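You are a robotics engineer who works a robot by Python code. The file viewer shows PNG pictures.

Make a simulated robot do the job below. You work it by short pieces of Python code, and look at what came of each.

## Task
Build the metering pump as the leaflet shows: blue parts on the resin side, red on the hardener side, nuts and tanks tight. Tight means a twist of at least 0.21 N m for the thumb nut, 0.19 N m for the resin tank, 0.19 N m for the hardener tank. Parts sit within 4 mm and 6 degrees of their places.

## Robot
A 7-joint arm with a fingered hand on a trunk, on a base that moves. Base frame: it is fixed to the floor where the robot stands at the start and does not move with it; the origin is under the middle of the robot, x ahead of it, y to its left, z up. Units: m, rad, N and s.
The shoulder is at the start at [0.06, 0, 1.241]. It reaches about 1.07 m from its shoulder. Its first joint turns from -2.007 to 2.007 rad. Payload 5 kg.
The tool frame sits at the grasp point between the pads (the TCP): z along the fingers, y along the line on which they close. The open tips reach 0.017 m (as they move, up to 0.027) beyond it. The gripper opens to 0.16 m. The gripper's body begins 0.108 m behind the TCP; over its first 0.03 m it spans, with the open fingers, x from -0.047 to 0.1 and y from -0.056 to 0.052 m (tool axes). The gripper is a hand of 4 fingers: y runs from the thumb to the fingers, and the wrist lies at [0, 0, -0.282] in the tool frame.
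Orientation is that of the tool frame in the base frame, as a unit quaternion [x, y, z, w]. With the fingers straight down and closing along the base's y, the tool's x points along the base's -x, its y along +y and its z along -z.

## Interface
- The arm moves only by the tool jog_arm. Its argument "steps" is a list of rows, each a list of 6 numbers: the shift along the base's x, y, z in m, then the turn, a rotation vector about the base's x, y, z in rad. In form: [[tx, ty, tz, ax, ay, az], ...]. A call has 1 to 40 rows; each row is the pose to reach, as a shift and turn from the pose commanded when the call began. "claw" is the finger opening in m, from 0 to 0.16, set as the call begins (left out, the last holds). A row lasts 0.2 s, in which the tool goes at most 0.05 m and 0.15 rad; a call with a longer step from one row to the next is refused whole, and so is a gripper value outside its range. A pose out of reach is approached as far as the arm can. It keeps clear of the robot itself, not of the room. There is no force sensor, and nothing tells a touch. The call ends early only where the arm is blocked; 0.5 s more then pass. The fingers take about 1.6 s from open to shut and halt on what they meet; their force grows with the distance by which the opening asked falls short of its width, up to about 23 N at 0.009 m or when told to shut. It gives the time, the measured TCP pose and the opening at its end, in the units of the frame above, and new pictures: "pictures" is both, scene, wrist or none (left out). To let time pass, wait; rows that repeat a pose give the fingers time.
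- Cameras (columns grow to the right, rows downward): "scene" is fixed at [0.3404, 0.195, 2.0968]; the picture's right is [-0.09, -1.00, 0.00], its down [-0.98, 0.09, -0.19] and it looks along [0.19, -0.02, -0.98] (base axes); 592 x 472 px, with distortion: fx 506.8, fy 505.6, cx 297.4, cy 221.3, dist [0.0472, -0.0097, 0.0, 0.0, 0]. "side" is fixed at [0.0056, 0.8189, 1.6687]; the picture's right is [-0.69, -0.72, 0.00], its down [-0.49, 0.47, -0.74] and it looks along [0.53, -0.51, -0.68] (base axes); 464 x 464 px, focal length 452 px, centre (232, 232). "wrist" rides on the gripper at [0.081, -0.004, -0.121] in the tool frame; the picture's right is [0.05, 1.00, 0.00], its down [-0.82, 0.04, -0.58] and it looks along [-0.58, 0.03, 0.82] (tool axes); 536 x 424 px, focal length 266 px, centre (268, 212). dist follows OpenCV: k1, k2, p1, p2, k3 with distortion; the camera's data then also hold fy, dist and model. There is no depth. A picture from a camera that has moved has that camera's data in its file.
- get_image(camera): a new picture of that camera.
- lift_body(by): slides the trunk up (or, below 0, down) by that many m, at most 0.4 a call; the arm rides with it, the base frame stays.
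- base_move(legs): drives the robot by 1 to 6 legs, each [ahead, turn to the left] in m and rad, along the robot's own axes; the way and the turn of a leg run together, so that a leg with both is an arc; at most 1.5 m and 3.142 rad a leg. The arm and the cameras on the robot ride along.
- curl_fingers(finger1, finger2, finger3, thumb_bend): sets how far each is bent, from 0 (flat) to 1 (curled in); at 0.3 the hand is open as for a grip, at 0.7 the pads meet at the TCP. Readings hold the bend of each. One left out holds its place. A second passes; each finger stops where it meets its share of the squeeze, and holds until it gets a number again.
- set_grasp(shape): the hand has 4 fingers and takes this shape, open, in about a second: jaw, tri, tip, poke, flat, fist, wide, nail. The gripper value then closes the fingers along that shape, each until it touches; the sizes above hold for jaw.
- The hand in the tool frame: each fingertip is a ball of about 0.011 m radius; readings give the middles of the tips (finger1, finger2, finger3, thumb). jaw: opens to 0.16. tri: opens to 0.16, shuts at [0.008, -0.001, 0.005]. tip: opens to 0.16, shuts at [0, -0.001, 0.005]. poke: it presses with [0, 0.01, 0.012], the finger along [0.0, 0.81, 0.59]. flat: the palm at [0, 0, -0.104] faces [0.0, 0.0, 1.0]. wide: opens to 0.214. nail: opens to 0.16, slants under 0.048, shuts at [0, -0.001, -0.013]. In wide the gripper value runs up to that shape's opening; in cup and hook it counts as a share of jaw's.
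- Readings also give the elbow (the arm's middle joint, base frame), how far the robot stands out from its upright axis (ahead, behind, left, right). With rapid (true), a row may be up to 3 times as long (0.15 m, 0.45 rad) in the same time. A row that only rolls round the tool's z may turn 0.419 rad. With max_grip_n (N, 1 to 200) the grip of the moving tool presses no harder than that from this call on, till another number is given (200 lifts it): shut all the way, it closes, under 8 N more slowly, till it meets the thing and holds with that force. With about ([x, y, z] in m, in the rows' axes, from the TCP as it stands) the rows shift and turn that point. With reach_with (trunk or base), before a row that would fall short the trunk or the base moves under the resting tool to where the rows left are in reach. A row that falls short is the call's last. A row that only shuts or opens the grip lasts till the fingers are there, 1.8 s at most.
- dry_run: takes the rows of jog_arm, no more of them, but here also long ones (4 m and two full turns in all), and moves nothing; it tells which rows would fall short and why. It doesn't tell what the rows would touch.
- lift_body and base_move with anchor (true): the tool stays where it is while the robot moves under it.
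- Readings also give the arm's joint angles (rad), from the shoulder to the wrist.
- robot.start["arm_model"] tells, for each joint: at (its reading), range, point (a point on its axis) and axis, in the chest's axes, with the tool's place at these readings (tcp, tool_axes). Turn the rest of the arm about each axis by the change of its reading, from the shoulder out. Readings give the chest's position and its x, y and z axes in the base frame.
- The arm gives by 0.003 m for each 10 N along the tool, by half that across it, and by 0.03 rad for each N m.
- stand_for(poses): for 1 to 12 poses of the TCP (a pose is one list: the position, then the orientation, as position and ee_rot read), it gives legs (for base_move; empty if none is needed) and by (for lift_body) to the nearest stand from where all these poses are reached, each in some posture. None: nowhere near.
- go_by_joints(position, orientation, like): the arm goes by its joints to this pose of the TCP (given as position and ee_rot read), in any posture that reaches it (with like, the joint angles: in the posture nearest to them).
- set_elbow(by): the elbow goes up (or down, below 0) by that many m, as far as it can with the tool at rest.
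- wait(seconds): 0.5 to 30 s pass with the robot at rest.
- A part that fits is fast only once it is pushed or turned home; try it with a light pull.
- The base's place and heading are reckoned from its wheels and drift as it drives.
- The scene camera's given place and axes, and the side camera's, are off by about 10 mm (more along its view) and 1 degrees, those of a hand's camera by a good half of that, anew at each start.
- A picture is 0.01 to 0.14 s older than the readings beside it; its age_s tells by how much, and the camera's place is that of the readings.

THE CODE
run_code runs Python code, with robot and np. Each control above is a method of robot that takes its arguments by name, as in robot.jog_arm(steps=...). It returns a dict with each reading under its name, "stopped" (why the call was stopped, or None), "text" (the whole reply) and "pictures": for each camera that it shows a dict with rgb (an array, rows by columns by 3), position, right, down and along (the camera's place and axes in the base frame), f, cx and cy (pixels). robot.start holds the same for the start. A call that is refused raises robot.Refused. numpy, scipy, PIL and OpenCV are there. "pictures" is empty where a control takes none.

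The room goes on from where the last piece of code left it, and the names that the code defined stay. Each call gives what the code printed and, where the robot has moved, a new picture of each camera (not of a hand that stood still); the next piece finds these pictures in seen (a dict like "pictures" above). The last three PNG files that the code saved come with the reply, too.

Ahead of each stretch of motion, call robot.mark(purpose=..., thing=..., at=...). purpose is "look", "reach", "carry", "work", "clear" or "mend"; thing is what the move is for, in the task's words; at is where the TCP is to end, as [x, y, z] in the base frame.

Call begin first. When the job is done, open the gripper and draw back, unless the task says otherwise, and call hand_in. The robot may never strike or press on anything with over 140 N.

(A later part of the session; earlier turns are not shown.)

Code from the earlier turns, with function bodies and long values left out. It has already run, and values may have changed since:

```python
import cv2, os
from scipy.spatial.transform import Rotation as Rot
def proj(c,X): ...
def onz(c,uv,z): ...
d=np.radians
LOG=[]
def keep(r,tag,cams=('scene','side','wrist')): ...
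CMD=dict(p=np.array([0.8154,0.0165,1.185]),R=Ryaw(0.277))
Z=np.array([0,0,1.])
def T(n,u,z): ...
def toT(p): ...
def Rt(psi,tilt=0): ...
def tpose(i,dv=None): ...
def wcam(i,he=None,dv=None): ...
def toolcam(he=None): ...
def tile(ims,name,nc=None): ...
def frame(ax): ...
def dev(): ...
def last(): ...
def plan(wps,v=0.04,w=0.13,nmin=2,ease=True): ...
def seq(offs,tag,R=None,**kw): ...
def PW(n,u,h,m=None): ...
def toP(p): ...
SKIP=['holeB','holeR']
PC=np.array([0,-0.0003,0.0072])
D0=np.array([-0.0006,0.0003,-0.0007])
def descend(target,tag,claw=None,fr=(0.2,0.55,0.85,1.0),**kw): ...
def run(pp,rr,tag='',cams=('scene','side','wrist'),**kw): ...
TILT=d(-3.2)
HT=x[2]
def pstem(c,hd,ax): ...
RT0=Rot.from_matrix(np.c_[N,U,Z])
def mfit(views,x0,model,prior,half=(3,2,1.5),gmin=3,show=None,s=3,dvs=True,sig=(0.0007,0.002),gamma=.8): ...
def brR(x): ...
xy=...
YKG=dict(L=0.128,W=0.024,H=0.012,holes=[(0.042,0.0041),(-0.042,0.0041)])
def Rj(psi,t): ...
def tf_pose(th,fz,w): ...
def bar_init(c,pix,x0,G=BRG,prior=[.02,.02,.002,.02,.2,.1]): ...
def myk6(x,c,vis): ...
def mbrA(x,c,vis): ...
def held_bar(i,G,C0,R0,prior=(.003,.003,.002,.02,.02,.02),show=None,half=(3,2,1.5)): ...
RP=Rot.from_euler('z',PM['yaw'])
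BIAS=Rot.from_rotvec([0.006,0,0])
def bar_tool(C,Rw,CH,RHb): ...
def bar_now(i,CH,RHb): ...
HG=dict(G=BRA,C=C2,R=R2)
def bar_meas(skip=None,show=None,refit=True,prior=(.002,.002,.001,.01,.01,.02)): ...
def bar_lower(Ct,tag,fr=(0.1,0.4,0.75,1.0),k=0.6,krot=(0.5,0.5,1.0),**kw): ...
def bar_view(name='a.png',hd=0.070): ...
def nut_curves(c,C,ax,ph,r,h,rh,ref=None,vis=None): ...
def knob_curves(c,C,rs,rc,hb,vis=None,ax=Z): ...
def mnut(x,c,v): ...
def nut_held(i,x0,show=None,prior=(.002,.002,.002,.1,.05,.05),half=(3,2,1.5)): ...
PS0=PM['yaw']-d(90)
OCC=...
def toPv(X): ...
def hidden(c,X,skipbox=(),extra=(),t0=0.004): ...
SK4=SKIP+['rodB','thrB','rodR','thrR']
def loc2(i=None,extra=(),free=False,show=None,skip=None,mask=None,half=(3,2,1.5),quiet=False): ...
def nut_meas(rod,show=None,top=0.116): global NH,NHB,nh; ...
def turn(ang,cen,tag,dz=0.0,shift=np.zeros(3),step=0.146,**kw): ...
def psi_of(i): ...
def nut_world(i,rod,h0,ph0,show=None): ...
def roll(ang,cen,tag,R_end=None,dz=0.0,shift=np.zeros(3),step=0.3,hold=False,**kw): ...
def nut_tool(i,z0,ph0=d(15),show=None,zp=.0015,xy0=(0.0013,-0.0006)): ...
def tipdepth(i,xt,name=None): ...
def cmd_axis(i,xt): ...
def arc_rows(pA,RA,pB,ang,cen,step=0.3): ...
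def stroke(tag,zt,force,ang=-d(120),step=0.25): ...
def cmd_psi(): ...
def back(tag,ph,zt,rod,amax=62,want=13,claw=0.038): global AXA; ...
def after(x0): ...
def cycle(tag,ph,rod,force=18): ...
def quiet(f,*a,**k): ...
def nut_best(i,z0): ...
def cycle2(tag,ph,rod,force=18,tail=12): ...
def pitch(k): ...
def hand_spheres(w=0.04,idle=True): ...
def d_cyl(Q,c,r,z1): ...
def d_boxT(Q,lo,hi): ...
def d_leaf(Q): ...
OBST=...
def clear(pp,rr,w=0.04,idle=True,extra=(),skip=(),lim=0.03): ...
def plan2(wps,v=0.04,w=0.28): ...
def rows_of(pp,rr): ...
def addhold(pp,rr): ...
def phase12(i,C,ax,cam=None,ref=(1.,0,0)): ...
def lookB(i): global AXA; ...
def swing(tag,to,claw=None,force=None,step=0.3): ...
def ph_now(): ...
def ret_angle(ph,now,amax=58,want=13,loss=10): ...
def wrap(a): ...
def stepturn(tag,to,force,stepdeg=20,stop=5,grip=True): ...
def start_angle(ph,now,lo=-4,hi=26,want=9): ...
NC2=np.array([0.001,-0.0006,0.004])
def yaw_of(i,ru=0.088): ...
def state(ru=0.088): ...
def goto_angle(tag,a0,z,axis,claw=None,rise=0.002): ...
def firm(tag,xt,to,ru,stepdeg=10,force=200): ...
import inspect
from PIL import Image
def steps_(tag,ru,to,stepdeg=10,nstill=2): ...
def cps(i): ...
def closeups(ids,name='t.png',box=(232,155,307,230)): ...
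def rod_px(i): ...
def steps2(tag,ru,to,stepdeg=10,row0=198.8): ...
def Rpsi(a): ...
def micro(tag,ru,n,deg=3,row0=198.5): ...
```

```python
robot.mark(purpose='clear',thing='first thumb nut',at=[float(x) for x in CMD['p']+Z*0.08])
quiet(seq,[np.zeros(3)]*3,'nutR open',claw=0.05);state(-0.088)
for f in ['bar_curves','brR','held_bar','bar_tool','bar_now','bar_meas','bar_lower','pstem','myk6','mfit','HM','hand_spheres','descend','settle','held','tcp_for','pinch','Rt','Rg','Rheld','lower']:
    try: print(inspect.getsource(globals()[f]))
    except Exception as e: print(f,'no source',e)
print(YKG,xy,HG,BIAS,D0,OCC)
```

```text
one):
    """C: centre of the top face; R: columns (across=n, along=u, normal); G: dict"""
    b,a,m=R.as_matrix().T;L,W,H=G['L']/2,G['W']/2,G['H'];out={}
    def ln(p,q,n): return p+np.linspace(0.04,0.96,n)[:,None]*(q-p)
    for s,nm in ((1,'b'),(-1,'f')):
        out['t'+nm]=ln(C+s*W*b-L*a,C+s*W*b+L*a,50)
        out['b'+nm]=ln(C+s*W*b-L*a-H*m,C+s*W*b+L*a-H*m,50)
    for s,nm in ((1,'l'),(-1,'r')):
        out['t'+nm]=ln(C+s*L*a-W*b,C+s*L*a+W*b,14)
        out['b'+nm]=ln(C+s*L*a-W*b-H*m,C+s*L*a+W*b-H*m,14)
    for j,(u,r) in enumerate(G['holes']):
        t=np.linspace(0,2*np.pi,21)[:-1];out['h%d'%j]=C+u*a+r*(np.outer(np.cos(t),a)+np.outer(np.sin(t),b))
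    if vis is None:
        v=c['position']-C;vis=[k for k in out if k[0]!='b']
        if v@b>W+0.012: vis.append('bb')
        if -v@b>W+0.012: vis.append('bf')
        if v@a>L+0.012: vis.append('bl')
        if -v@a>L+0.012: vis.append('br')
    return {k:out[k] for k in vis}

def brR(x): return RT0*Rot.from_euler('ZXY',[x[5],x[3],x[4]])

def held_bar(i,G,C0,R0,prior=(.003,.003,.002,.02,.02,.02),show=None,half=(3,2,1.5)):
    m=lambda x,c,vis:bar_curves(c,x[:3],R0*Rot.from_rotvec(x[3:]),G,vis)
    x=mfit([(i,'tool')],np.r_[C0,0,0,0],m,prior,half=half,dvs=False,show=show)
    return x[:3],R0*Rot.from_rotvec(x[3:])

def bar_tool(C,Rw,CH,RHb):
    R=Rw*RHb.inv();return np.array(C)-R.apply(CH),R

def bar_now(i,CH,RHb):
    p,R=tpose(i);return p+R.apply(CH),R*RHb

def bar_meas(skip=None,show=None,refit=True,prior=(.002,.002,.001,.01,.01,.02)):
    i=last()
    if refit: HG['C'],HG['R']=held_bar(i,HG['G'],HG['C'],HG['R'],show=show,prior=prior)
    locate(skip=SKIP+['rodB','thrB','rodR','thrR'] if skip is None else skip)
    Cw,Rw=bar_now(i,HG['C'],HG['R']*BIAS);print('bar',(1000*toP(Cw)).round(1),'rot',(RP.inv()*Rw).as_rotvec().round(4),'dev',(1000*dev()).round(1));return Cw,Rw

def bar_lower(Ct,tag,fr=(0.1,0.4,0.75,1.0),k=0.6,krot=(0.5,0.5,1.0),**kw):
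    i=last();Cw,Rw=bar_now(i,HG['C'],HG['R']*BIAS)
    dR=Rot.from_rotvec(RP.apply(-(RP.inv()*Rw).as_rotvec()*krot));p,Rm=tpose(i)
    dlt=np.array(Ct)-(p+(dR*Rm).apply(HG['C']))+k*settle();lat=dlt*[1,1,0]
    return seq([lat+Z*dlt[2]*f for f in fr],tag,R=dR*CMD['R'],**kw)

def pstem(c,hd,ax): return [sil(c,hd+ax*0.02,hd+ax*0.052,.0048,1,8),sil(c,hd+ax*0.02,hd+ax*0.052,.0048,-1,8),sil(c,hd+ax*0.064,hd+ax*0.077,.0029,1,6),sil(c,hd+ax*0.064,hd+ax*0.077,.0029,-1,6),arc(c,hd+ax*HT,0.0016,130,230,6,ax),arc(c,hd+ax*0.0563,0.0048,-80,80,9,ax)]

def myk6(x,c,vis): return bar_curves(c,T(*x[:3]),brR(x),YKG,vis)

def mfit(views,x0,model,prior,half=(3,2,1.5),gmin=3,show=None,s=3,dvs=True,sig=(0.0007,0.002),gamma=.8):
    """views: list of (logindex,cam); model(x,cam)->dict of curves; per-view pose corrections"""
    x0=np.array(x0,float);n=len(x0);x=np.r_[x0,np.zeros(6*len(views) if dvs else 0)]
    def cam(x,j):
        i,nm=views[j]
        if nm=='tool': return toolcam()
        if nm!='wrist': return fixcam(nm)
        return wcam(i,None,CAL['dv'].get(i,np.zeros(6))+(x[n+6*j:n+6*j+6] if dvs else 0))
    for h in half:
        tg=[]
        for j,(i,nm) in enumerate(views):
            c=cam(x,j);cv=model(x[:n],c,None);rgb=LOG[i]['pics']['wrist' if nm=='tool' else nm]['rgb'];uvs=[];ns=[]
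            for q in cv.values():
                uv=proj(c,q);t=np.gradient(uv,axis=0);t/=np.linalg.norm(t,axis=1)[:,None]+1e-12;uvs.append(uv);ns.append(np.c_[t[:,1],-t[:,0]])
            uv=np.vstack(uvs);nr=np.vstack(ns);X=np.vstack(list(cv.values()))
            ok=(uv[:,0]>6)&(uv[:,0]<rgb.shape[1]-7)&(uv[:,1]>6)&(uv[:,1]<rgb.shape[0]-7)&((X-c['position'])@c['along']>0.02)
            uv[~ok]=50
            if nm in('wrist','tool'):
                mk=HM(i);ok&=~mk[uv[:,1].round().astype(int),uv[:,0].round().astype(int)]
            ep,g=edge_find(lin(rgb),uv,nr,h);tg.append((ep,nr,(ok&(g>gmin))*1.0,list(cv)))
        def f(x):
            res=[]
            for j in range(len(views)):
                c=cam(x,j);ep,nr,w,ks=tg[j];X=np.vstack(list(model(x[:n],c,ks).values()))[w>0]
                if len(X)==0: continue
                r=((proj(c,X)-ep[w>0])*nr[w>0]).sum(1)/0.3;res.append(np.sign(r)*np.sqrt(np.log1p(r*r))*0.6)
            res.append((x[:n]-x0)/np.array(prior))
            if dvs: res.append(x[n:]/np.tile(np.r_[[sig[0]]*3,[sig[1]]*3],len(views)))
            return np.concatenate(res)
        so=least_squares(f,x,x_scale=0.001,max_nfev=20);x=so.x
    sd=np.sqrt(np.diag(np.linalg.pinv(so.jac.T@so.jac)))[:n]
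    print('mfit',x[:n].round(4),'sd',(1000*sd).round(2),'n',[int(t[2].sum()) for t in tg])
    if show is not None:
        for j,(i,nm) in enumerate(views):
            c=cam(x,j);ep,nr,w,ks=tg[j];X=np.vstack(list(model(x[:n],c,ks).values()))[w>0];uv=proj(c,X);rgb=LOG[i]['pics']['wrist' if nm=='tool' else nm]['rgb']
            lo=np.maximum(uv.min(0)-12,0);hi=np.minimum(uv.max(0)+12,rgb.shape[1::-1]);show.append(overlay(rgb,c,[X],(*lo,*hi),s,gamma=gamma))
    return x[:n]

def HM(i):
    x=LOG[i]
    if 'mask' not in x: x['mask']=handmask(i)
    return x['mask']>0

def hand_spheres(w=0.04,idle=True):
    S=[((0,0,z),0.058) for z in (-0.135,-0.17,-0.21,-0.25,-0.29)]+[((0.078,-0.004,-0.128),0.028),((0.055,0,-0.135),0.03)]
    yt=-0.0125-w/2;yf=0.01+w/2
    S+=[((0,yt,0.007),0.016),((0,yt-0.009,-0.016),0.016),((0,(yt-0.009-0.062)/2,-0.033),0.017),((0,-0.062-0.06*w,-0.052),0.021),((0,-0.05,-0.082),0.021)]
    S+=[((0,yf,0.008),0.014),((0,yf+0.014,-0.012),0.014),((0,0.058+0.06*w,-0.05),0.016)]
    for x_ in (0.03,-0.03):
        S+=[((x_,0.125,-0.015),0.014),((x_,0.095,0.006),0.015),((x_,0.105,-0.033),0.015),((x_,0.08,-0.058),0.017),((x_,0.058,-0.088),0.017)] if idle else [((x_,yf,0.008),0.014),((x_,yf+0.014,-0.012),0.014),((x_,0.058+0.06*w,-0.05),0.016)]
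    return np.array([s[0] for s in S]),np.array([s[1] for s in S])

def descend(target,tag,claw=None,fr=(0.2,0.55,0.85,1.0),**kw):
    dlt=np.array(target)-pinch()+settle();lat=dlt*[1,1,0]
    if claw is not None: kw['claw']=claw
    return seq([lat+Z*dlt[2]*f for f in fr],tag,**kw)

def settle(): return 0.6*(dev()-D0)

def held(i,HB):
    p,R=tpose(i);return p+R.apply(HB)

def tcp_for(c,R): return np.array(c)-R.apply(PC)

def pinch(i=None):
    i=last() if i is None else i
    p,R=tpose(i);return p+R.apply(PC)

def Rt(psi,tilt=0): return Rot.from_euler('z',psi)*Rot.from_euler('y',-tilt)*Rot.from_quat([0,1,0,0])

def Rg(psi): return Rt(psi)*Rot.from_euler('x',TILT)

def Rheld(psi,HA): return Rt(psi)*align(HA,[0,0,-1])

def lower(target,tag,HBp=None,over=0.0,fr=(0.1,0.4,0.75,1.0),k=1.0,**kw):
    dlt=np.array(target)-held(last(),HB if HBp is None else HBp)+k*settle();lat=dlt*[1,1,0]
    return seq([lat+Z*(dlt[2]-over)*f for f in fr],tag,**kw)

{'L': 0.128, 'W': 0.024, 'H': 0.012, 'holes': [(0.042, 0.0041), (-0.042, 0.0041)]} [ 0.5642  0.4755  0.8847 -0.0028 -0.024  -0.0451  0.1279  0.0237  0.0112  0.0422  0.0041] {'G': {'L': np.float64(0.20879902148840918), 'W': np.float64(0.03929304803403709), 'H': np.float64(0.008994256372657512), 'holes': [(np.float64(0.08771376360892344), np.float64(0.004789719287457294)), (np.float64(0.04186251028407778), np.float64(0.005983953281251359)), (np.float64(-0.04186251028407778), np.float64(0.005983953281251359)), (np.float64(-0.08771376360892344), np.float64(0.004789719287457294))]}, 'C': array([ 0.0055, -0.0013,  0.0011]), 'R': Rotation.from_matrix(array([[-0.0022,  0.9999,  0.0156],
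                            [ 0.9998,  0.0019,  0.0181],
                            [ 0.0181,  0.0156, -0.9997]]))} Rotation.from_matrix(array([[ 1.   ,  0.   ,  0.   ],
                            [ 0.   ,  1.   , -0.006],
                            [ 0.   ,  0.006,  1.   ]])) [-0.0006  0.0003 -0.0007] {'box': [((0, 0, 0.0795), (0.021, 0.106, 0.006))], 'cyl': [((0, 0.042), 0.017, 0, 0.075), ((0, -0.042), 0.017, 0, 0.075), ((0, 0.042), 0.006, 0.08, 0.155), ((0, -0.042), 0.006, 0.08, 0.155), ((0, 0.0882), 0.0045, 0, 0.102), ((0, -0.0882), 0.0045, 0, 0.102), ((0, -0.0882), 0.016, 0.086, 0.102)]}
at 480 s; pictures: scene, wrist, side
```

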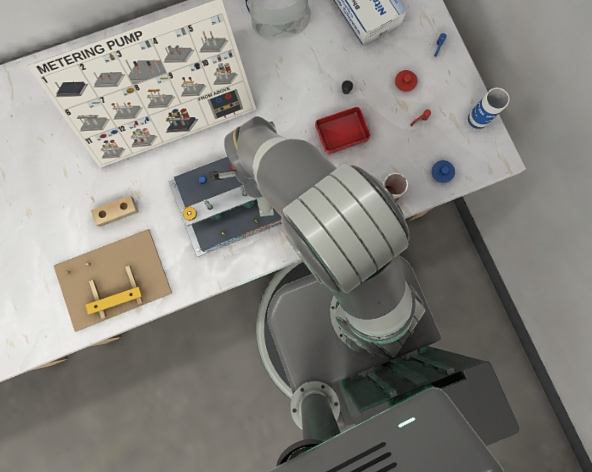

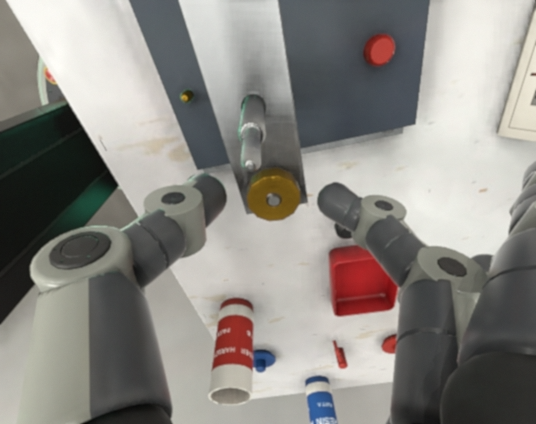

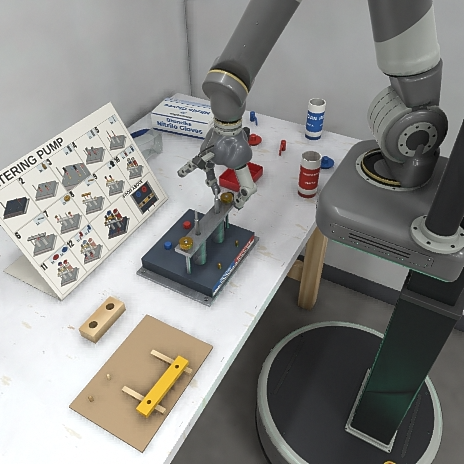

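```python
state(-0.088)
for i in range(84,99):
    e=LOG[i];print(i,e['tag'],e['r']['shape'],toT(e['pos']).round(4),'h %.4f'%toP(e['pos'])[2],e['r']['width'],'psi %.1f'%np.degrees(psi_of(i)-PS0),'tilt',(Rt(psi_of(i)).inv()*tpose(i)[1]).as_rotvec().round(3),np.array(e['r']['fingertips']).round(4).tolist() if i in(90,91) else '')
print(TILT,PS0,RT0.as_rotvec(),HT,SKIP,SK4)
Image.fromarray(LOG[91]['pics']['wrist']['rgb']).resize((1072,848),Image.LANCZOS).save('w.png')
```

```text
291 cmd -15: twist 2.9 mrad, phase in hand 24.2, in world 26.4 in tool [1.3 0.3 5.1] w 0.0506 dev [-0.1 -0.4 -1.8] q7 0.276 tips [[-0.0005, 0.0359, 0.0062], [0.0002, -0.0384, 0.0047]]
84 thumb over top jaw [0.6538 0.4611 0.8967] h -0.0000 0.0387 psi 1.7 tilt [ 0.388 -0.    -0.   ] 
85 level2 jaw [0.6471 0.4609 0.8949] h -0.0018 0.0273 psi 1.6 tilt [0.291 0.002 0.   ] 
86 push jaw [0.637  0.4589 0.8941] h -0.0026 0.0294 psi 1.6 tilt [0.29  0.003 0.   ] 
87 push2 jaw [0.6344 0.459  0.8927] h -0.0040 0.0303 psi 1.6 tilt [0.291 0.003 0.   ] 
88 thumb off jaw [0.6279 0.4662 0.8929] h -0.0038 0.0478 psi 1.4 tilt [0.175 0.    0.   ] 
89 bridge straddle jaw [0.6297 0.4648 0.8849] h -0.0118 0.0478 psi 1.5 tilt [-0.007  0.004 -0.   ] 
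90 bridge grip jaw [0.6286 0.4661 0.8852] h -0.0115 0.0359 psi 1.5 tilt [-0.004  0.004 -0.   ] [[0.0297, 0.0293, 0.0073], [-0.0005, 0.0287, 0.0065], [-0.0301, 0.0278, 0.0057], [0.0, -0.0331, 0.0038]]
91 bridge lift jaw [0.6292 0.4654 0.9031] h 0.0064 0.0375 psi 1.5 tilt [-0.008  0.002 -0.   ] [[0.0303, 0.0281, 0.0061], [-0.0001, 0.0279, 0.0054], [-0.0303, 0.0273, 0.0055], [-0.0003, -0.0306, 0.0025]]
92 bridge over jaw [0.6693 0.1336 1.0695] h 0.1728 0.0367 psi 0.5 tilt [-0.02   0.008 -0.   ] 
93 bridge on stems jaw [0.6709 0.1339 1.0384] h 0.1417 0.0364 psi -0.0 tilt [-0.022  0.006 -0.   ] 
94 bridge on rods jaw [0.6703 0.1345 1.0125] h 0.1158 0.0364 psi -0.0 tilt [-0.021  0.006 -0.   ] 
95 bridge on ties jaw [0.6719 0.1342 1.0001] h 0.1034 0.0371 psi 0.2 tilt [-0.026  0.007 -0.   ] 
96 bridge seat jaw [0.6694 0.1338 0.9834] h 0.0867 0.0371 psi 0.3 tilt [-0.026  0.007 -0.   ] 
97 tip tip [0.6697 0.134  0.982 ] h 0.0853 0.1591 psi 0.3 tilt [-0.028  0.008 -0.   ] 
98 nut2 hover tip [ 0.7998 -0.0755  0.9087] h 0.0120 0.0465 psi -30.6 tilt [-0.032 -0.005  0.   ] 
-0.05585053606381855 -1.2732509912652525 [0.    0.    0.288] 0.08219602203226327 ['holeB', 'holeR'] ['holeB', 'holeR', 'rodB', 'thrB', 'rodR', 'thrR']
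at 480 s; pictures: w.png
```

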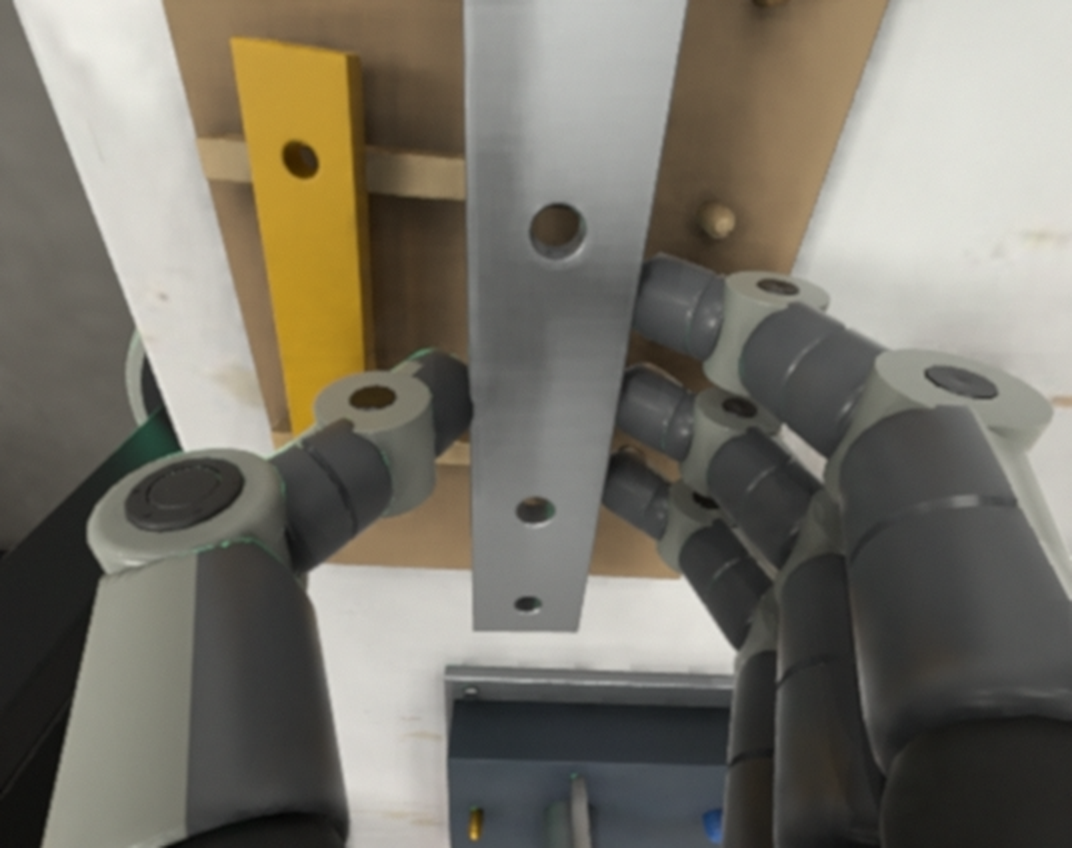

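```python
YKC=T(*xy[:3]);psY=0.288+xy[5]-np.pi/2;print(np.degrees(psY-PS0))
RY=Rj(psY,-0.012);aY=brR(xy).apply([0,1,0])
gY=YKC-aY*0.007;gY[2]=0.8858
robot.mark(purpose='reach',thing='yellow yoke',at=[float(x) for x in gY])
r=robot.set_grasp(shape='jaw');e=keep(r,'jaw');e['cp']=CMD['p'].copy();e['cR']=CMD['R']
p0=CMD['p'].copy()
wps=[(PW(0,-0.05,0.125),Rj(PS0-d(4),-0.02)),(PW(-0.003,0.07,0.135),Rj(PS0,-0.012)),(PW(-0.03,0.17,0.125),Rj(PS0,-0.012)),(gY+Z*0.06-aY*0.02,RY),(gY+Z*0.026,RY)]
pp,rr=plan(wps,0.042,0.13);print(len(pp))
OBST['nutB']=lambda Q:np.maximum(np.linalg.norm((Q-PW(0,0.0882,0))[:,:2],axis=1)-0.015,Q[:,2]-PW(0,0,0.102)[2])
clear(pp,rr,0.055,idle=False,lim=0.025)
```

```text
-3.1302448432923766
# 292 jaw pos [0.627  0.2388 1.0013] w 0.1596 stopped None
14
  clearance bridge 11 mm at row 0/14 [-0.03, 0.038, 0.008]
  clearance pisR 18 mm at row 2/14 [-0.03, 0.038, 0.008]
  clearance nutR 9 mm at row 0/14 [0.0, 0.038, 0.008]
  clearance pisB 15 mm at row 4/14 [-0.03, 0.038, 0.008]
  clearance nutB 9 mm at row 5/14 [-0.03, 0.038, 0.008]
at 480 s; pictures: scene, wrist, side
```

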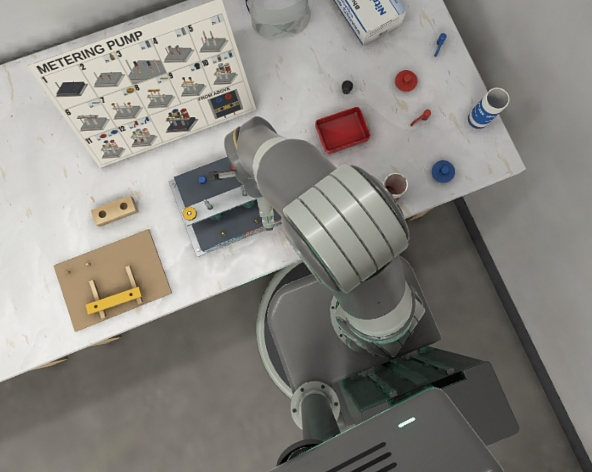

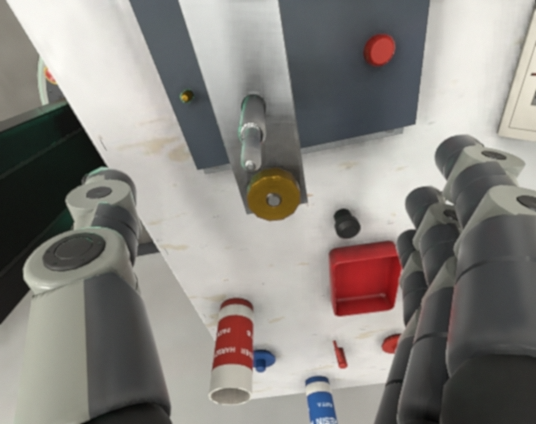

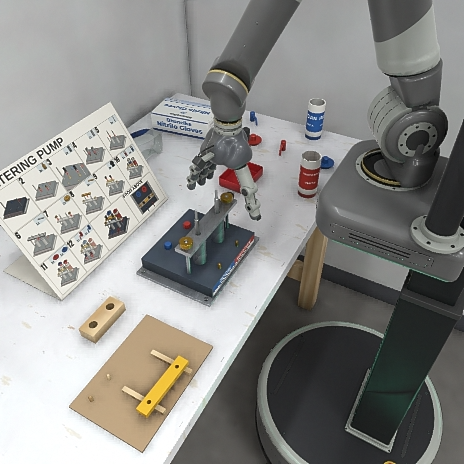

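```python
wps=[(PW(0,-0.05,0.135),Rj(PS0-d(4),-0.02)),(PW(-0.001,0.08,0.15),Rj(PS0,-0.012)),(PW(-0.025,0.18,0.13),Rj(PS0,-0.012)),(gY+Z*0.06-aY*0.02,RY),(gY+Z*0.026,RY)]
pp,rr=plan(wps,0.042,0.13);clear(pp,rr,0.055,idle=False,lim=0.025)
run(pp,rr,'yoke hover',claw=0.055)
sh=[];x=mfit([(last(),'wrist')],xy[:6],myk6,(.004,.004,.001,.02,.02,.03),half=(5,3,2,1.5),show=sh,dvs=False);print(x-xy[:6]);tile(sh,'t.png') if False else Image.fromarray(np.array(sh[0])).save('t.png')
```

```text
clearance bridge 14 mm at row 0/15 [0.0, -0.04, 0.007]
  clearance nutR 10 mm at row 0/15 [0.0, 0.038, 0.008]
  clearance pisR 19 mm at row 2/15 [-0.03, 0.038, 0.008]
  clearance pisB 20 mm at row 4/15 [-0.03, 0.038, 0.008]
  clearance nutB 18 mm at row 6/15 [-0.03, 0.038, 0.008]
# 293 yoke hover pos [0.4095 0.6101 0.9101] w 0.0555 stopped None
   dev mm [ 1.9  0.7 -1.7] rot [ 0.0028 -0.0005  0.0053] q [-1.248, 0.78, -0.12, 1.749, -0.058, 0.712, 0.904] t 483.9
mfit [ 0.5648  0.4752  0.8835 -0.01   -0.0091 -0.0429] sd [ 0.04  0.08  0.27  3.96 15.    1.01] n [166]
[ 0.0005 -0.0003 -0.0012 -0.0071  0.0149  0.0022]
at 484 s; pictures: scene, wrist, side, t.png
```

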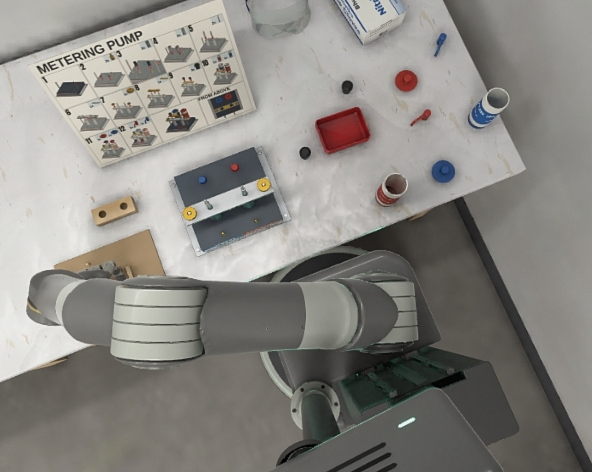

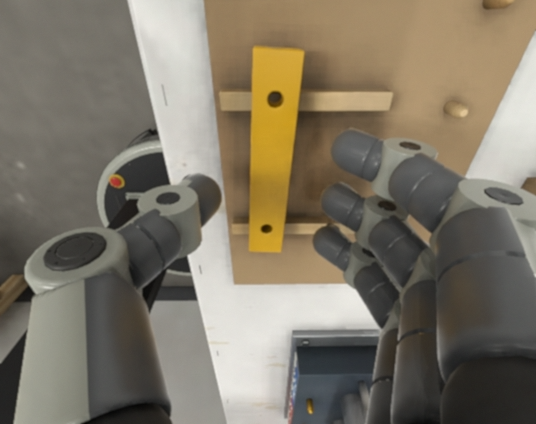

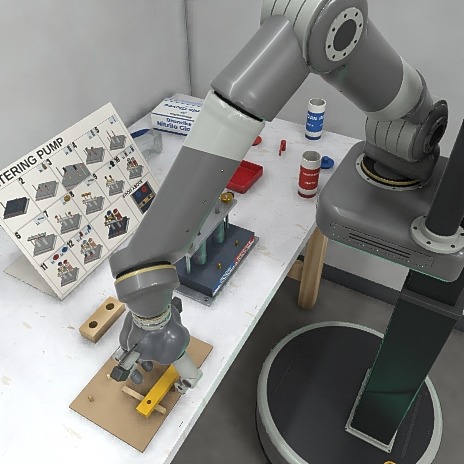

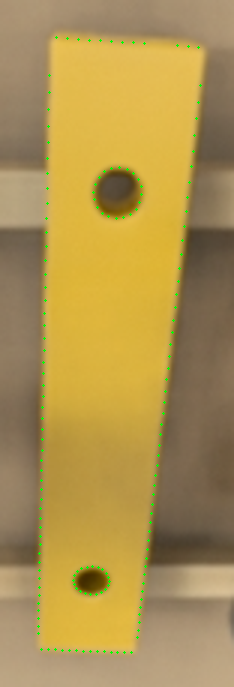

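```python
c=wcam(last())
for uv in [(340,92),(340,111),(300,223),(300,235)]: print(toT(onz(c,uv,0.873)).round(4))
xyk=x.copy();YKC=T(*xyk[:3]);aY=brR(xyk).apply([0,1,0]);gY=YKC-aY*0.007;gY[2]=0.8856
print(toT(gY))
tg=gY+RY.apply(PC)
descend(tg,'yoke straddle',claw=0.044)
print(toT(tpose(last())[0]))
sh=[];x=mfit([(last(),'wrist')],xyk,myk6,(.003,.003,.001,.02,.02,.02),half=(3,2,1.5),show=sh,dvs=False);print(x-xyk)
p,R=tpose(last());print('yoke in tool',(1000*R.inv().apply(T(*x[:3])-p)).round(1),R.inv().apply(brR(x).apply([0,1,0])))
```

```text
[0.6022 0.5189 0.873 ]
[0.6039 0.509  0.873 ]
[0.588  0.4293 0.873 ]
[0.589  0.4178 0.873 ]
[0.5645 0.4682 0.8856]
# 294 yoke straddle pos [0.4078 0.6109 0.8866] w 0.0438 stopped None
   dev mm [-0.1  2.2 -0.2] rot [ 0.0032 -0.0033  0.0053] q [-1.244, 0.826, -0.113, 1.74, -0.042, 0.665, 0.915] t 485.2
[0.5647 0.4687 0.8863]
mfit [ 0.5635  0.4748  0.8835 -0.0108 -0.     -0.0449] sd [ 0.04  0.08  0.22  3.13 13.01  0.86] n [164]
[-0.0012 -0.0004  0.     -0.0008  0.0091 -0.002 ]
yoke in tool [ 6.  -1.5  2.8] [0.9999 0.005  0.0132]
at 485 s; pictures: scene, wrist, side
```

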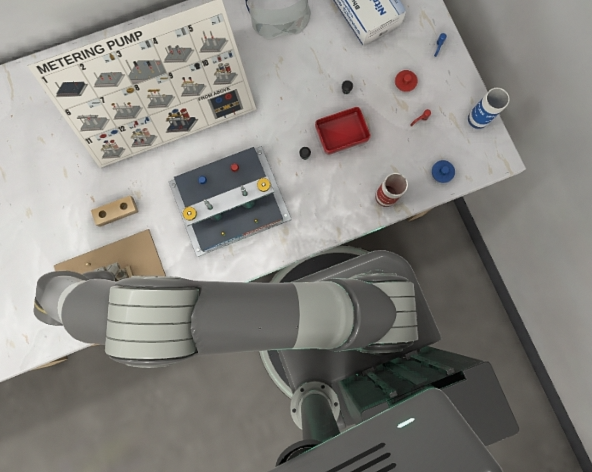

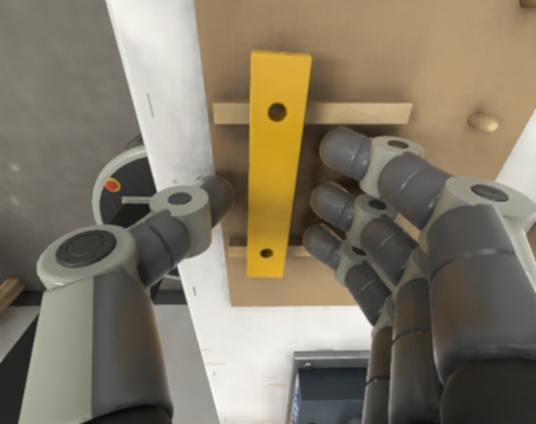

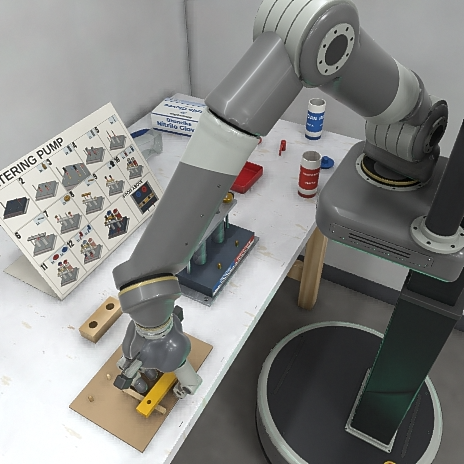

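```python
o=CMD['R'].apply([0,-0.0010,0])*[1,1,0]-Z*0.0012
seq([o]*4,'yoke grip',claw=0.0,max_grip_n=9)
robot.mark(purpose='carry',thing='yellow yoke: onto the piston stems',at=[float(v) for v in PW(0,-0.006,0.14)])
seq([Z*0.002,Z*0.007,Z*0.014,Z*0.02],'yoke lift',max_grip_n=14)
i=last();p,R=tpose(i-2);C0_=R.inv().apply(T(*x[:3])-p)+[0,0.001,-0.0012];R0_=R.inv()*brR(x)
sh=[];CH,RHb=held_bar(i,YKG,C0_,R0_,show=sh,prior=(.003,.003,.002,.03,.03,.03));print((1000*CH).round(1),RHb.as_matrix().round(4),LOG[-1]['r']['fingertips'])
Image.fromarray(np.array(sh[0])).save('t.png')
```

```text
# 295 yoke grip pos [0.4076 0.6086 0.8866] w 0.0177 stopped None
   dev mm [0.7 0.1 1. ] rot [ 0.0044 -0.0017  0.0081] q [-1.243, 0.826, -0.112, 1.744, -0.038, 0.661, 0.913] t 486.5
# 296 yoke lift pos [0.4081 0.6079 0.9054] w 0.0192 stopped None
   dev mm [ 1.2 -0.6 -0.2] rot [ 0.0032 -0.0033  0.0053] q [-1.246, 0.787, -0.117, 1.754, -0.051, 0.695, 0.909] t 487.7
mfit [ 0.0074 -0.0001 -0.0008  0.0158  0.0326  0.0225] sd [ 0.11  0.08  0.45  6.68 16.3   1.83] n [83]
[ 7.4 -0.1 -0.8] [[ 0.0171  0.9999 -0.0025]
 [ 0.9987 -0.017   0.0478]
 [ 0.0477 -0.0033 -0.9989]] [[0.0297, 0.0183, 0.0075], [0.0001, 0.0197, 0.006], [-0.0298, 0.0209, 0.0061], [-0.0003, -0.0233, 0.0041]]
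at 488 s; pictures: scene, wrist, side, t.png
```

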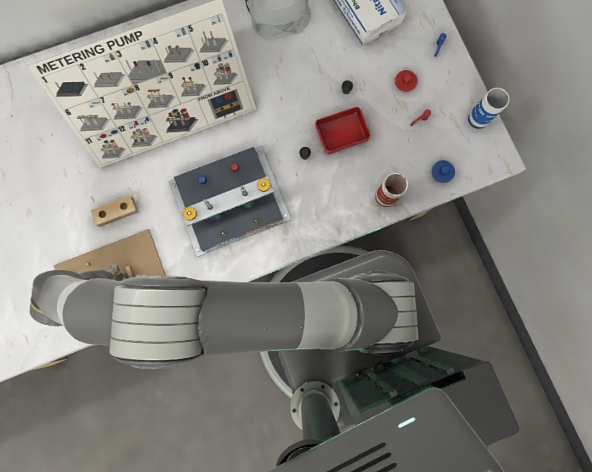

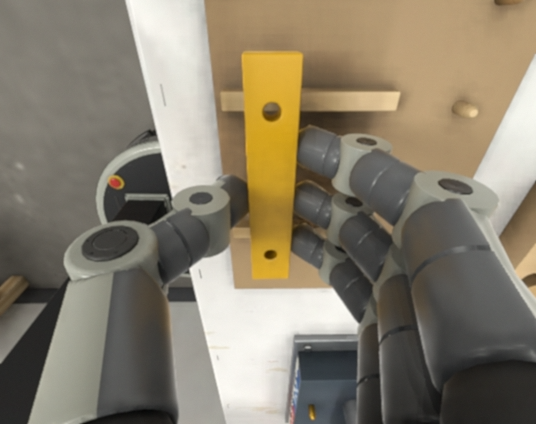

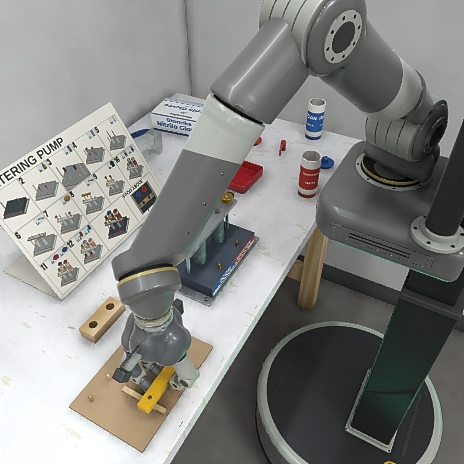

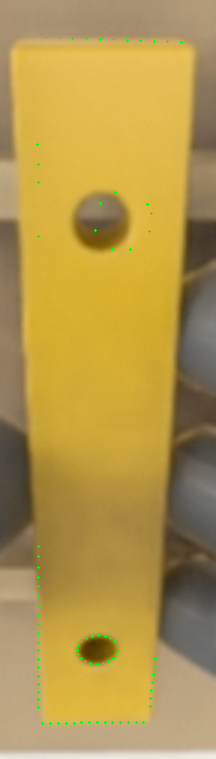

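```python
best=None
for yaw in (0.05,-0.05):
    sh=[];C1,R1=held_bar(i,YKG,[0.007,-0.0012,0.002],R0_*Rot.from_rotvec([0,0,yaw]),show=sh,prior=(.003,.003,.003,.04,.08,.03),half=(5,3,2,1.5));print((1000*C1).round(1),R1.as_matrix().round(4))
    if yaw==0.05: CH,RHb,s0=C1,R1,sh[0]
    else: s1=sh[0]
a=np.array(s0);b=np.array(s1);hh=min(len(a),len(b));Image.fromarray(np.hstack([a[:hh],b[:hh]])).save('t.png')
Image.fromarray(LOG[i]['pics']['wrist']['rgb'][40:290,200:340]).resize((700,1250),Image.BICUBIC).save('w.png')
```

```text
mfit [ 0.0072 -0.0016  0.0012 -0.0125  0.0327  0.0073] sd [ 0.06  0.05  0.3   4.49 19.44  1.14] n [124]
[ 7.2 -1.6  1.2] [[ 0.0514  0.9983  0.0272]
 [ 0.9975 -0.0526  0.0471]
 [ 0.0485  0.0247 -0.9985]]
mfit [ 0.0075  0.0004 -0.001   0.0166  0.0591  0.0602] sd [ 0.12  0.06  0.39  5.68 16.45  1.48] n [87]
[ 7.5  0.4 -1. ] [[ 0.0048  1.     -0.0049]
 [ 0.9973 -0.0044  0.0737]
 [ 0.0736 -0.0052 -0.9973]]
at 488 s; pictures: t.png, w.png
```

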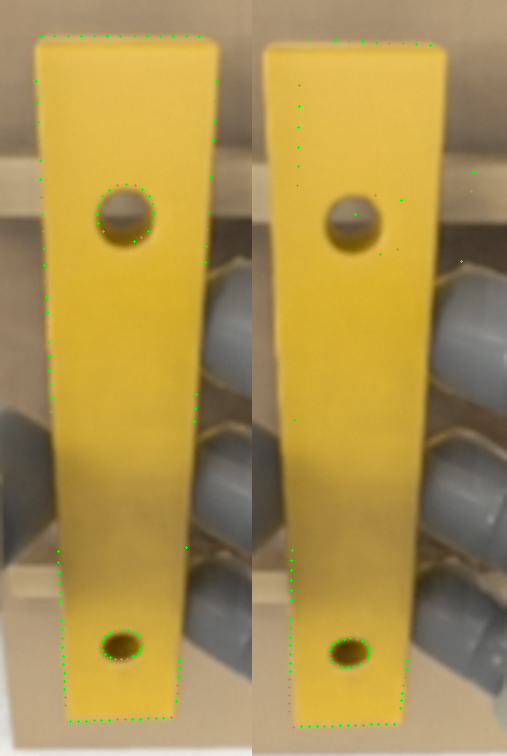

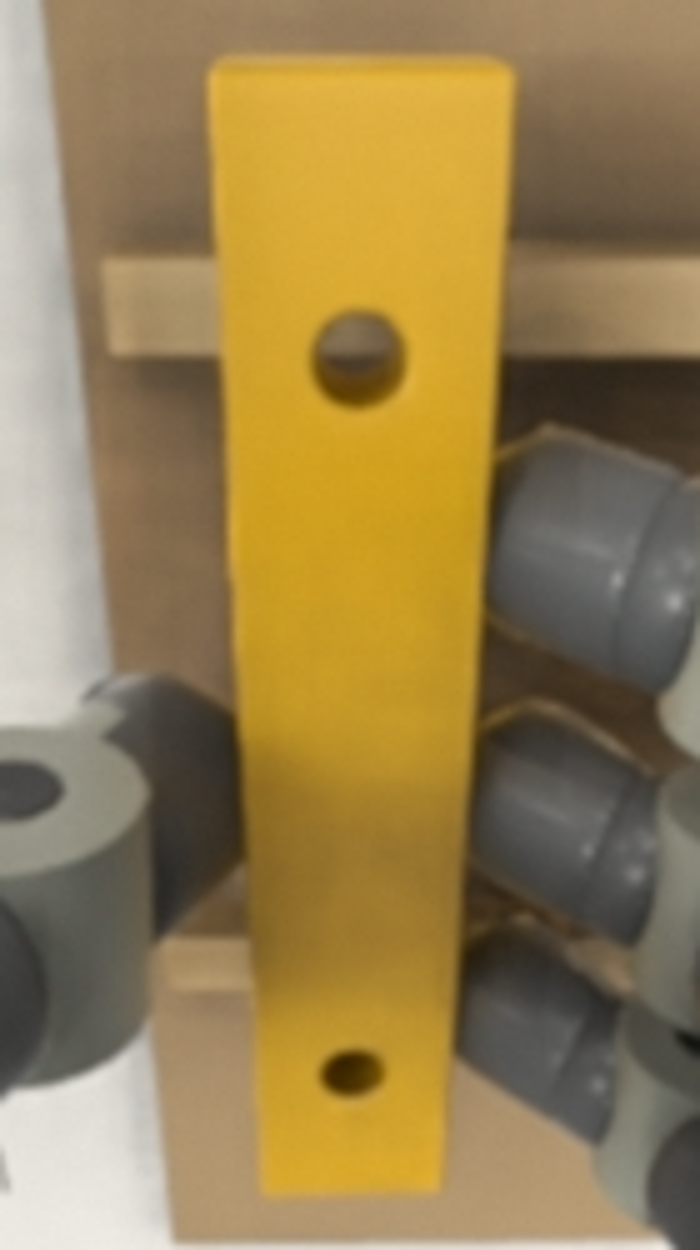

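```python
HG=dict(G=YKG,C=CH,R=RHb)
def mstem(x,c,vis):
    hd=PW(x[0],x[1],x[2]);ax=RP.apply(frame([x[3],x[4],1]));return {str(k):v for k,v in enumerate(pstem(c,hd,ax))}
quiet(loc2,292,extra=[((0,-0.088),0.017,0.086,0.102)])
for nm,u_,vs in (('B',0.042,[251,254,259,263]),('R',-0.042,[264,269,274,278,290,291,292])):
    sh=[];xs=mfit([(j,'wrist') for j in vs],[0,u_,0.0705,0,0],mstem,(.001,.001,.001,.02,.02),half=(4,3,2,1.5),show=sh,sig=(0.0003,0.001))
    ax=frame([xs[3],xs[4],1]);print(nm,'tip',(1000*(xs[:3]+ax*HT)).round(1),'shoulder',(1000*(xs[:3]+ax*0.0563)).round(1));globals()['ST'+nm]=xs
    hh=max(np.array(s).shape[0] for s in sh);Image.fromarray(np.hstack([np.pad(np.array(s),((0,hh-np.array(s).shape[0]),(0,4),(0,0))) for s in sh])).save('st%s.png'%nm)
```

```text
mfit [-0.0002  0.0421  0.0702 -0.0002  0.002 ] sd [0.25 0.59 0.41 3.61 9.44] n [40, 35, 27, 37]
B tip [ -0.2  42.3 152.4] shoulder [ -0.2  42.2 126.5]
mfit [-0.0008 -0.041   0.072  -0.0026 -0.0036] sd [0.17 0.16 0.34 1.81 1.71] n [32, 33, 29, 34, 31, 29, 30]
R tip [ -1.  -41.3 154.2] shoulder [ -0.9 -41.2 128.3]
at 488 s; pictures: stB.png, stR.png
```

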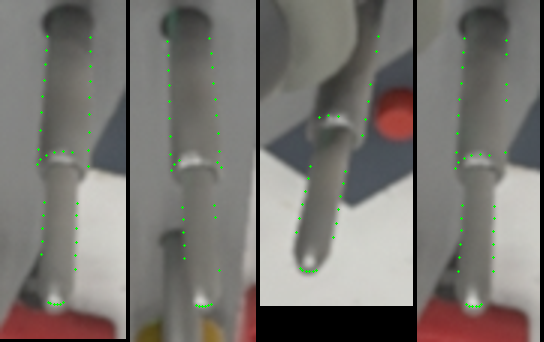

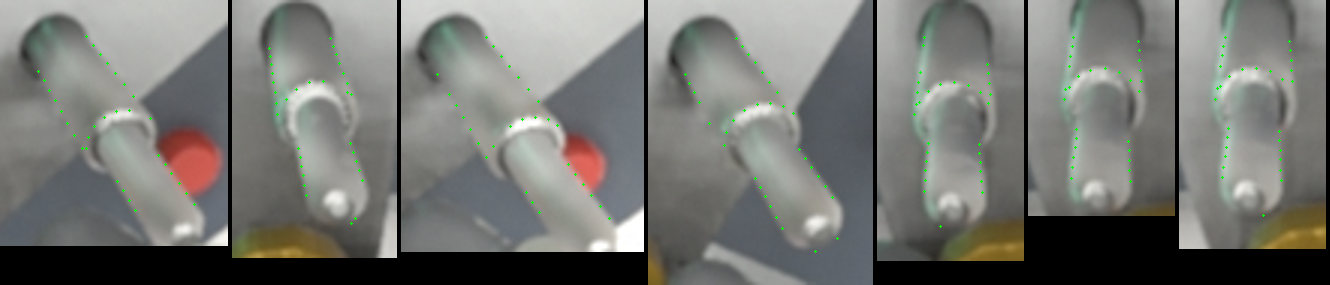

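```python
HG['R']=RHb=RHb*Rot.from_rotvec([0,-0.012,0])
pH,RH_=bar_tool(PW(-0.0004,0.0003,0.1745),RP*Rot.from_euler('z',-0.004),CH,RHb*BIAS)
p0=CMD['p'].copy()
wps=[(p0+Z*0.07+T(0.01,-0.02,0)-T(0,0,0),None),(PW(-0.04,0.17,0.185),RH_),(pH+Z*0.022+RP.apply([-0.004,0.035,0]),RH_),(pH,RH_)]
pp,rr=plan(wps,0.042,0.13)
ex=[(CH+RHb.apply([0,u_,-0.006]),0.0135) for u_ in np.linspace(-0.055,0.055,9)]
clear(pp,rr,0.02,idle=False,extra=ex,lim=0.02)
run(pp,rr,'yoke over')
def yk_meas(show=None):
    i=last();HG['C'],HG['R']=held_bar(i,YKG,HG['C'],HG['R'],show=show,prior=(.002,.002,.001,.01,.01,.02))
    c=toolcam();M=np.zeros((424,536),np.uint8);b,a,m=HG['R'].as_matrix().T
    cs=np.array([HG['C']+s*0.014*b+t*0.067*a-k*0.012*m for s in(1,-1) for t in (1,-1) for k in (0,1)]);cv2.fillConvexPoly(M,cv2.convexHull(proj(c,cs).astype(np.int32)),1)
    loc2(i,extra=[((0,0.088),0.017,0.086,0.102)],mask=M>0,show=show)
    Cw,Rw=bar_now(i,HG['C'],HG['R']*BIAS);print('yoke',(1000*toP(Cw)).round(1),'rot',(RP.inv()*Rw).as_rotvec().round(4),'dev',(1000*dev()).round(1),'in hand',(1000*HG['C']).round(1));return Cw,Rw
sh=[];Cw,Rw=yk_meas(sh);Image.fromarray(np.array(sh[1])).save('t.png')
```

```text
clearance pisR 2 mm at row 12/13 [-0.034, 0.0, 0.006]
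  clearance pisB 1 mm at row 12/13 [0.048, -0.004, 0.008]
# 297 yoke over pos [0.6084 0.3176 1.0697] w 0.0197 stopped None
   dev mm [ 3.5  0.2 -2.6] rot [0.0033 0.002  0.0012] q [-0.789, 0.117, -0.328, 2.311, -0.138, 0.789, 0.243] t 490.7
mfit [ 0.0071 -0.0018  0.0007 -0.0002  0.0012 -0.0027] sd [0.07 0.04 0.25 3.76 8.74 0.99] n [125]
loc2 297 dv [-0.8 -0.4  0.1 -0.  -0.4 -0.5] bridge [-1.   0.1 86.5 -2.4] n 91 37
yoke [  1.3  -1.  172.9] rot [ 0.0028  0.0024 -0.0068] dev [ 2.3 -0.6 -2.1] in hand [ 7.1 -1.8  0.7]
at 491 s; pictures: scene, wrist, side, t.png
```

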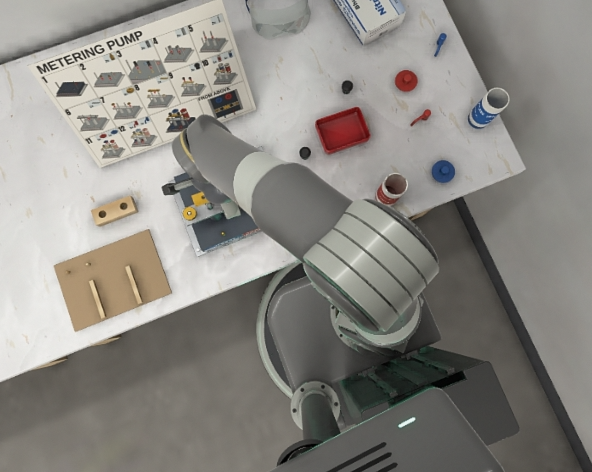

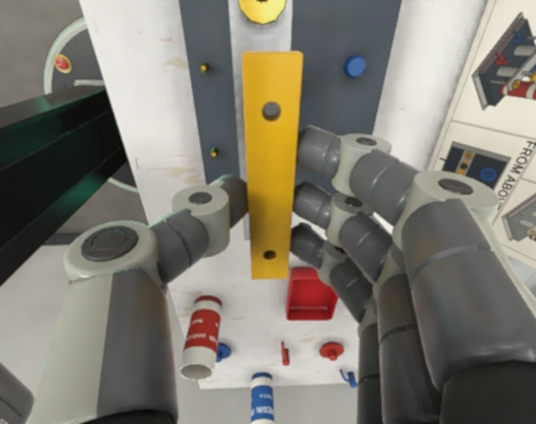

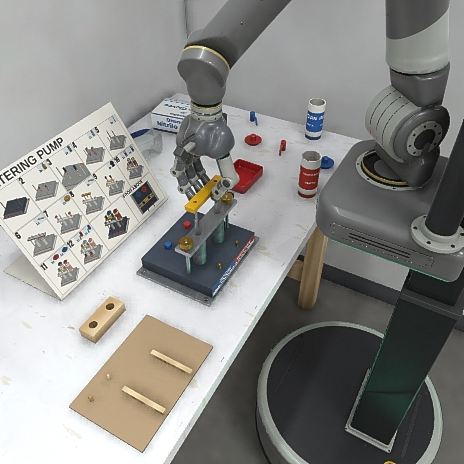

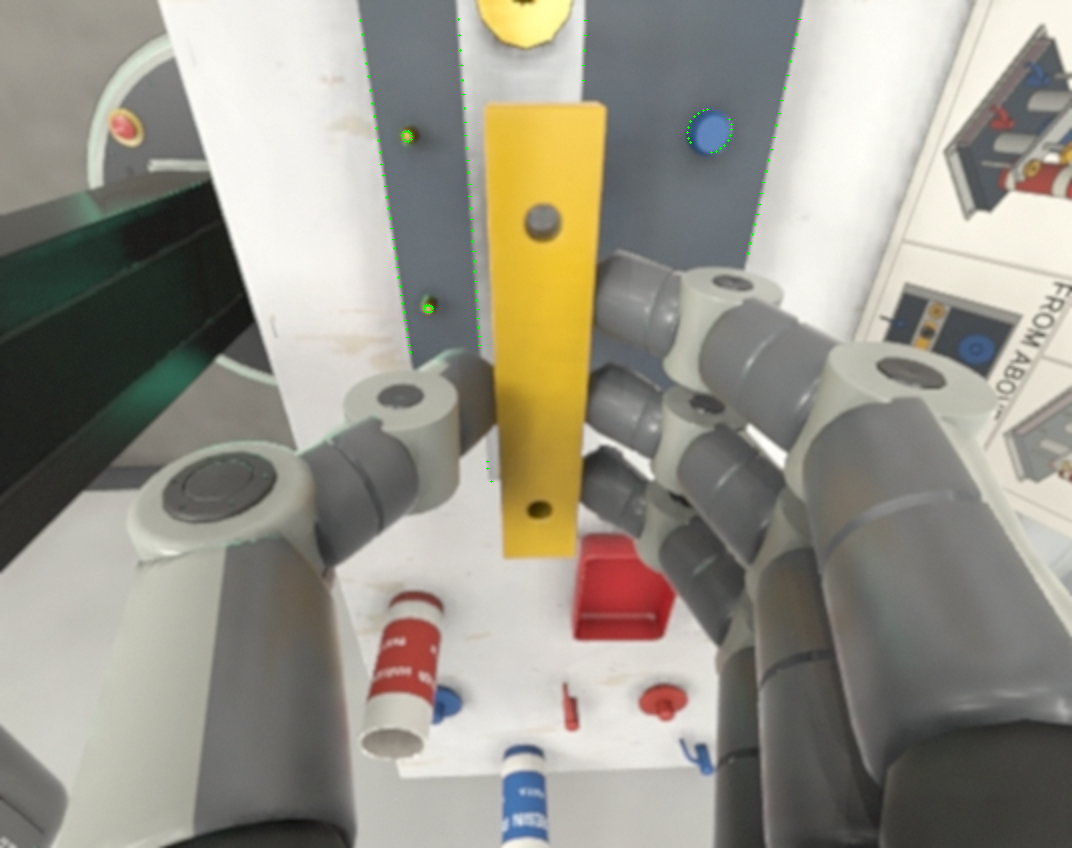

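```python
bar_lower(PW(-0.0004,0.0003,0.168),'yoke near',fr=(0.3,0.8,1.0),krot=(0.5,0.5,0.5))
Cw,Rw=yk_meas()
err=toP(Cw)[:2]-[-0.0004,0.0003];print(err)
if np.linalg.norm(err)<0.0016:
    bar_lower(PW(-0.0004,0.0003,0.155),'yoke on',fr=(0.12,0.35,0.6,0.85,1.0),krot=(0.3,0.3,0.5));Cw,Rw=yk_meas()
Image.fromarray(LOG[-1]['pics']['wrist']['rgb'][40:290,200:340]).resize((560,1000),Image.BICUBIC).save('w.png')
```

```text
# 298 yoke near pos [0.6044 0.3177 1.0654] w 0.0197 stopped None
   dev mm [ 0.5 -0.1 -1.5] rot [ 0.0031  0.002  -0.0022] q [-0.792, 0.124, -0.325, 2.318, -0.134, 0.773, 0.253] t 491.5
mfit [ 0.0071 -0.0018  0.0007  0.001   0.0011 -0.    ] sd [0.07 0.04 0.25 3.77 8.74 0.97] n [127]
loc2 298 dv [ 0.6  0.2 -0.2  0.4 -1.1 -1.3] bridge [-1.1  0.1 86.5 -2.7] n 87 33
yoke [ -0.8   0.5 168.5] rot [ 0.0021  0.0022 -0.0066] dev [ 0.8 -0.2 -1.2] in hand [ 7.1 -1.8  0.7]
[-0.0004  0.0002]
# 299 yoke on pos [0.6045 0.3183 1.0516] w 0.0197 stopped None
   dev mm [-0.3  0.7 -1.7] rot [0.0034 0.0027 0.0029] q [-0.784, 0.154, -0.318, 2.328, -0.103, 0.73, 0.239] t 492.8
mfit [ 0.0071 -0.0018  0.0008 -0.0024 -0.0001 -0.0002] sd [0.06 0.04 0.24 3.71 8.62 0.95] n [125]
loc2 299 dv [ 0.2 -0.4  0.2 -0.3 -1.1 -0.7] bridge [-1.   0.1 86.5 -2.4] n 86 36
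yoke [ -0.7   0.3 154.8] rot [-0.0003  0.0024  0.0021] dev [ 0.  -0.1 -1. ] in hand [ 7.1 -1.8  0.8]
at 493 s; pictures: scene, wrist, side, w.png
```

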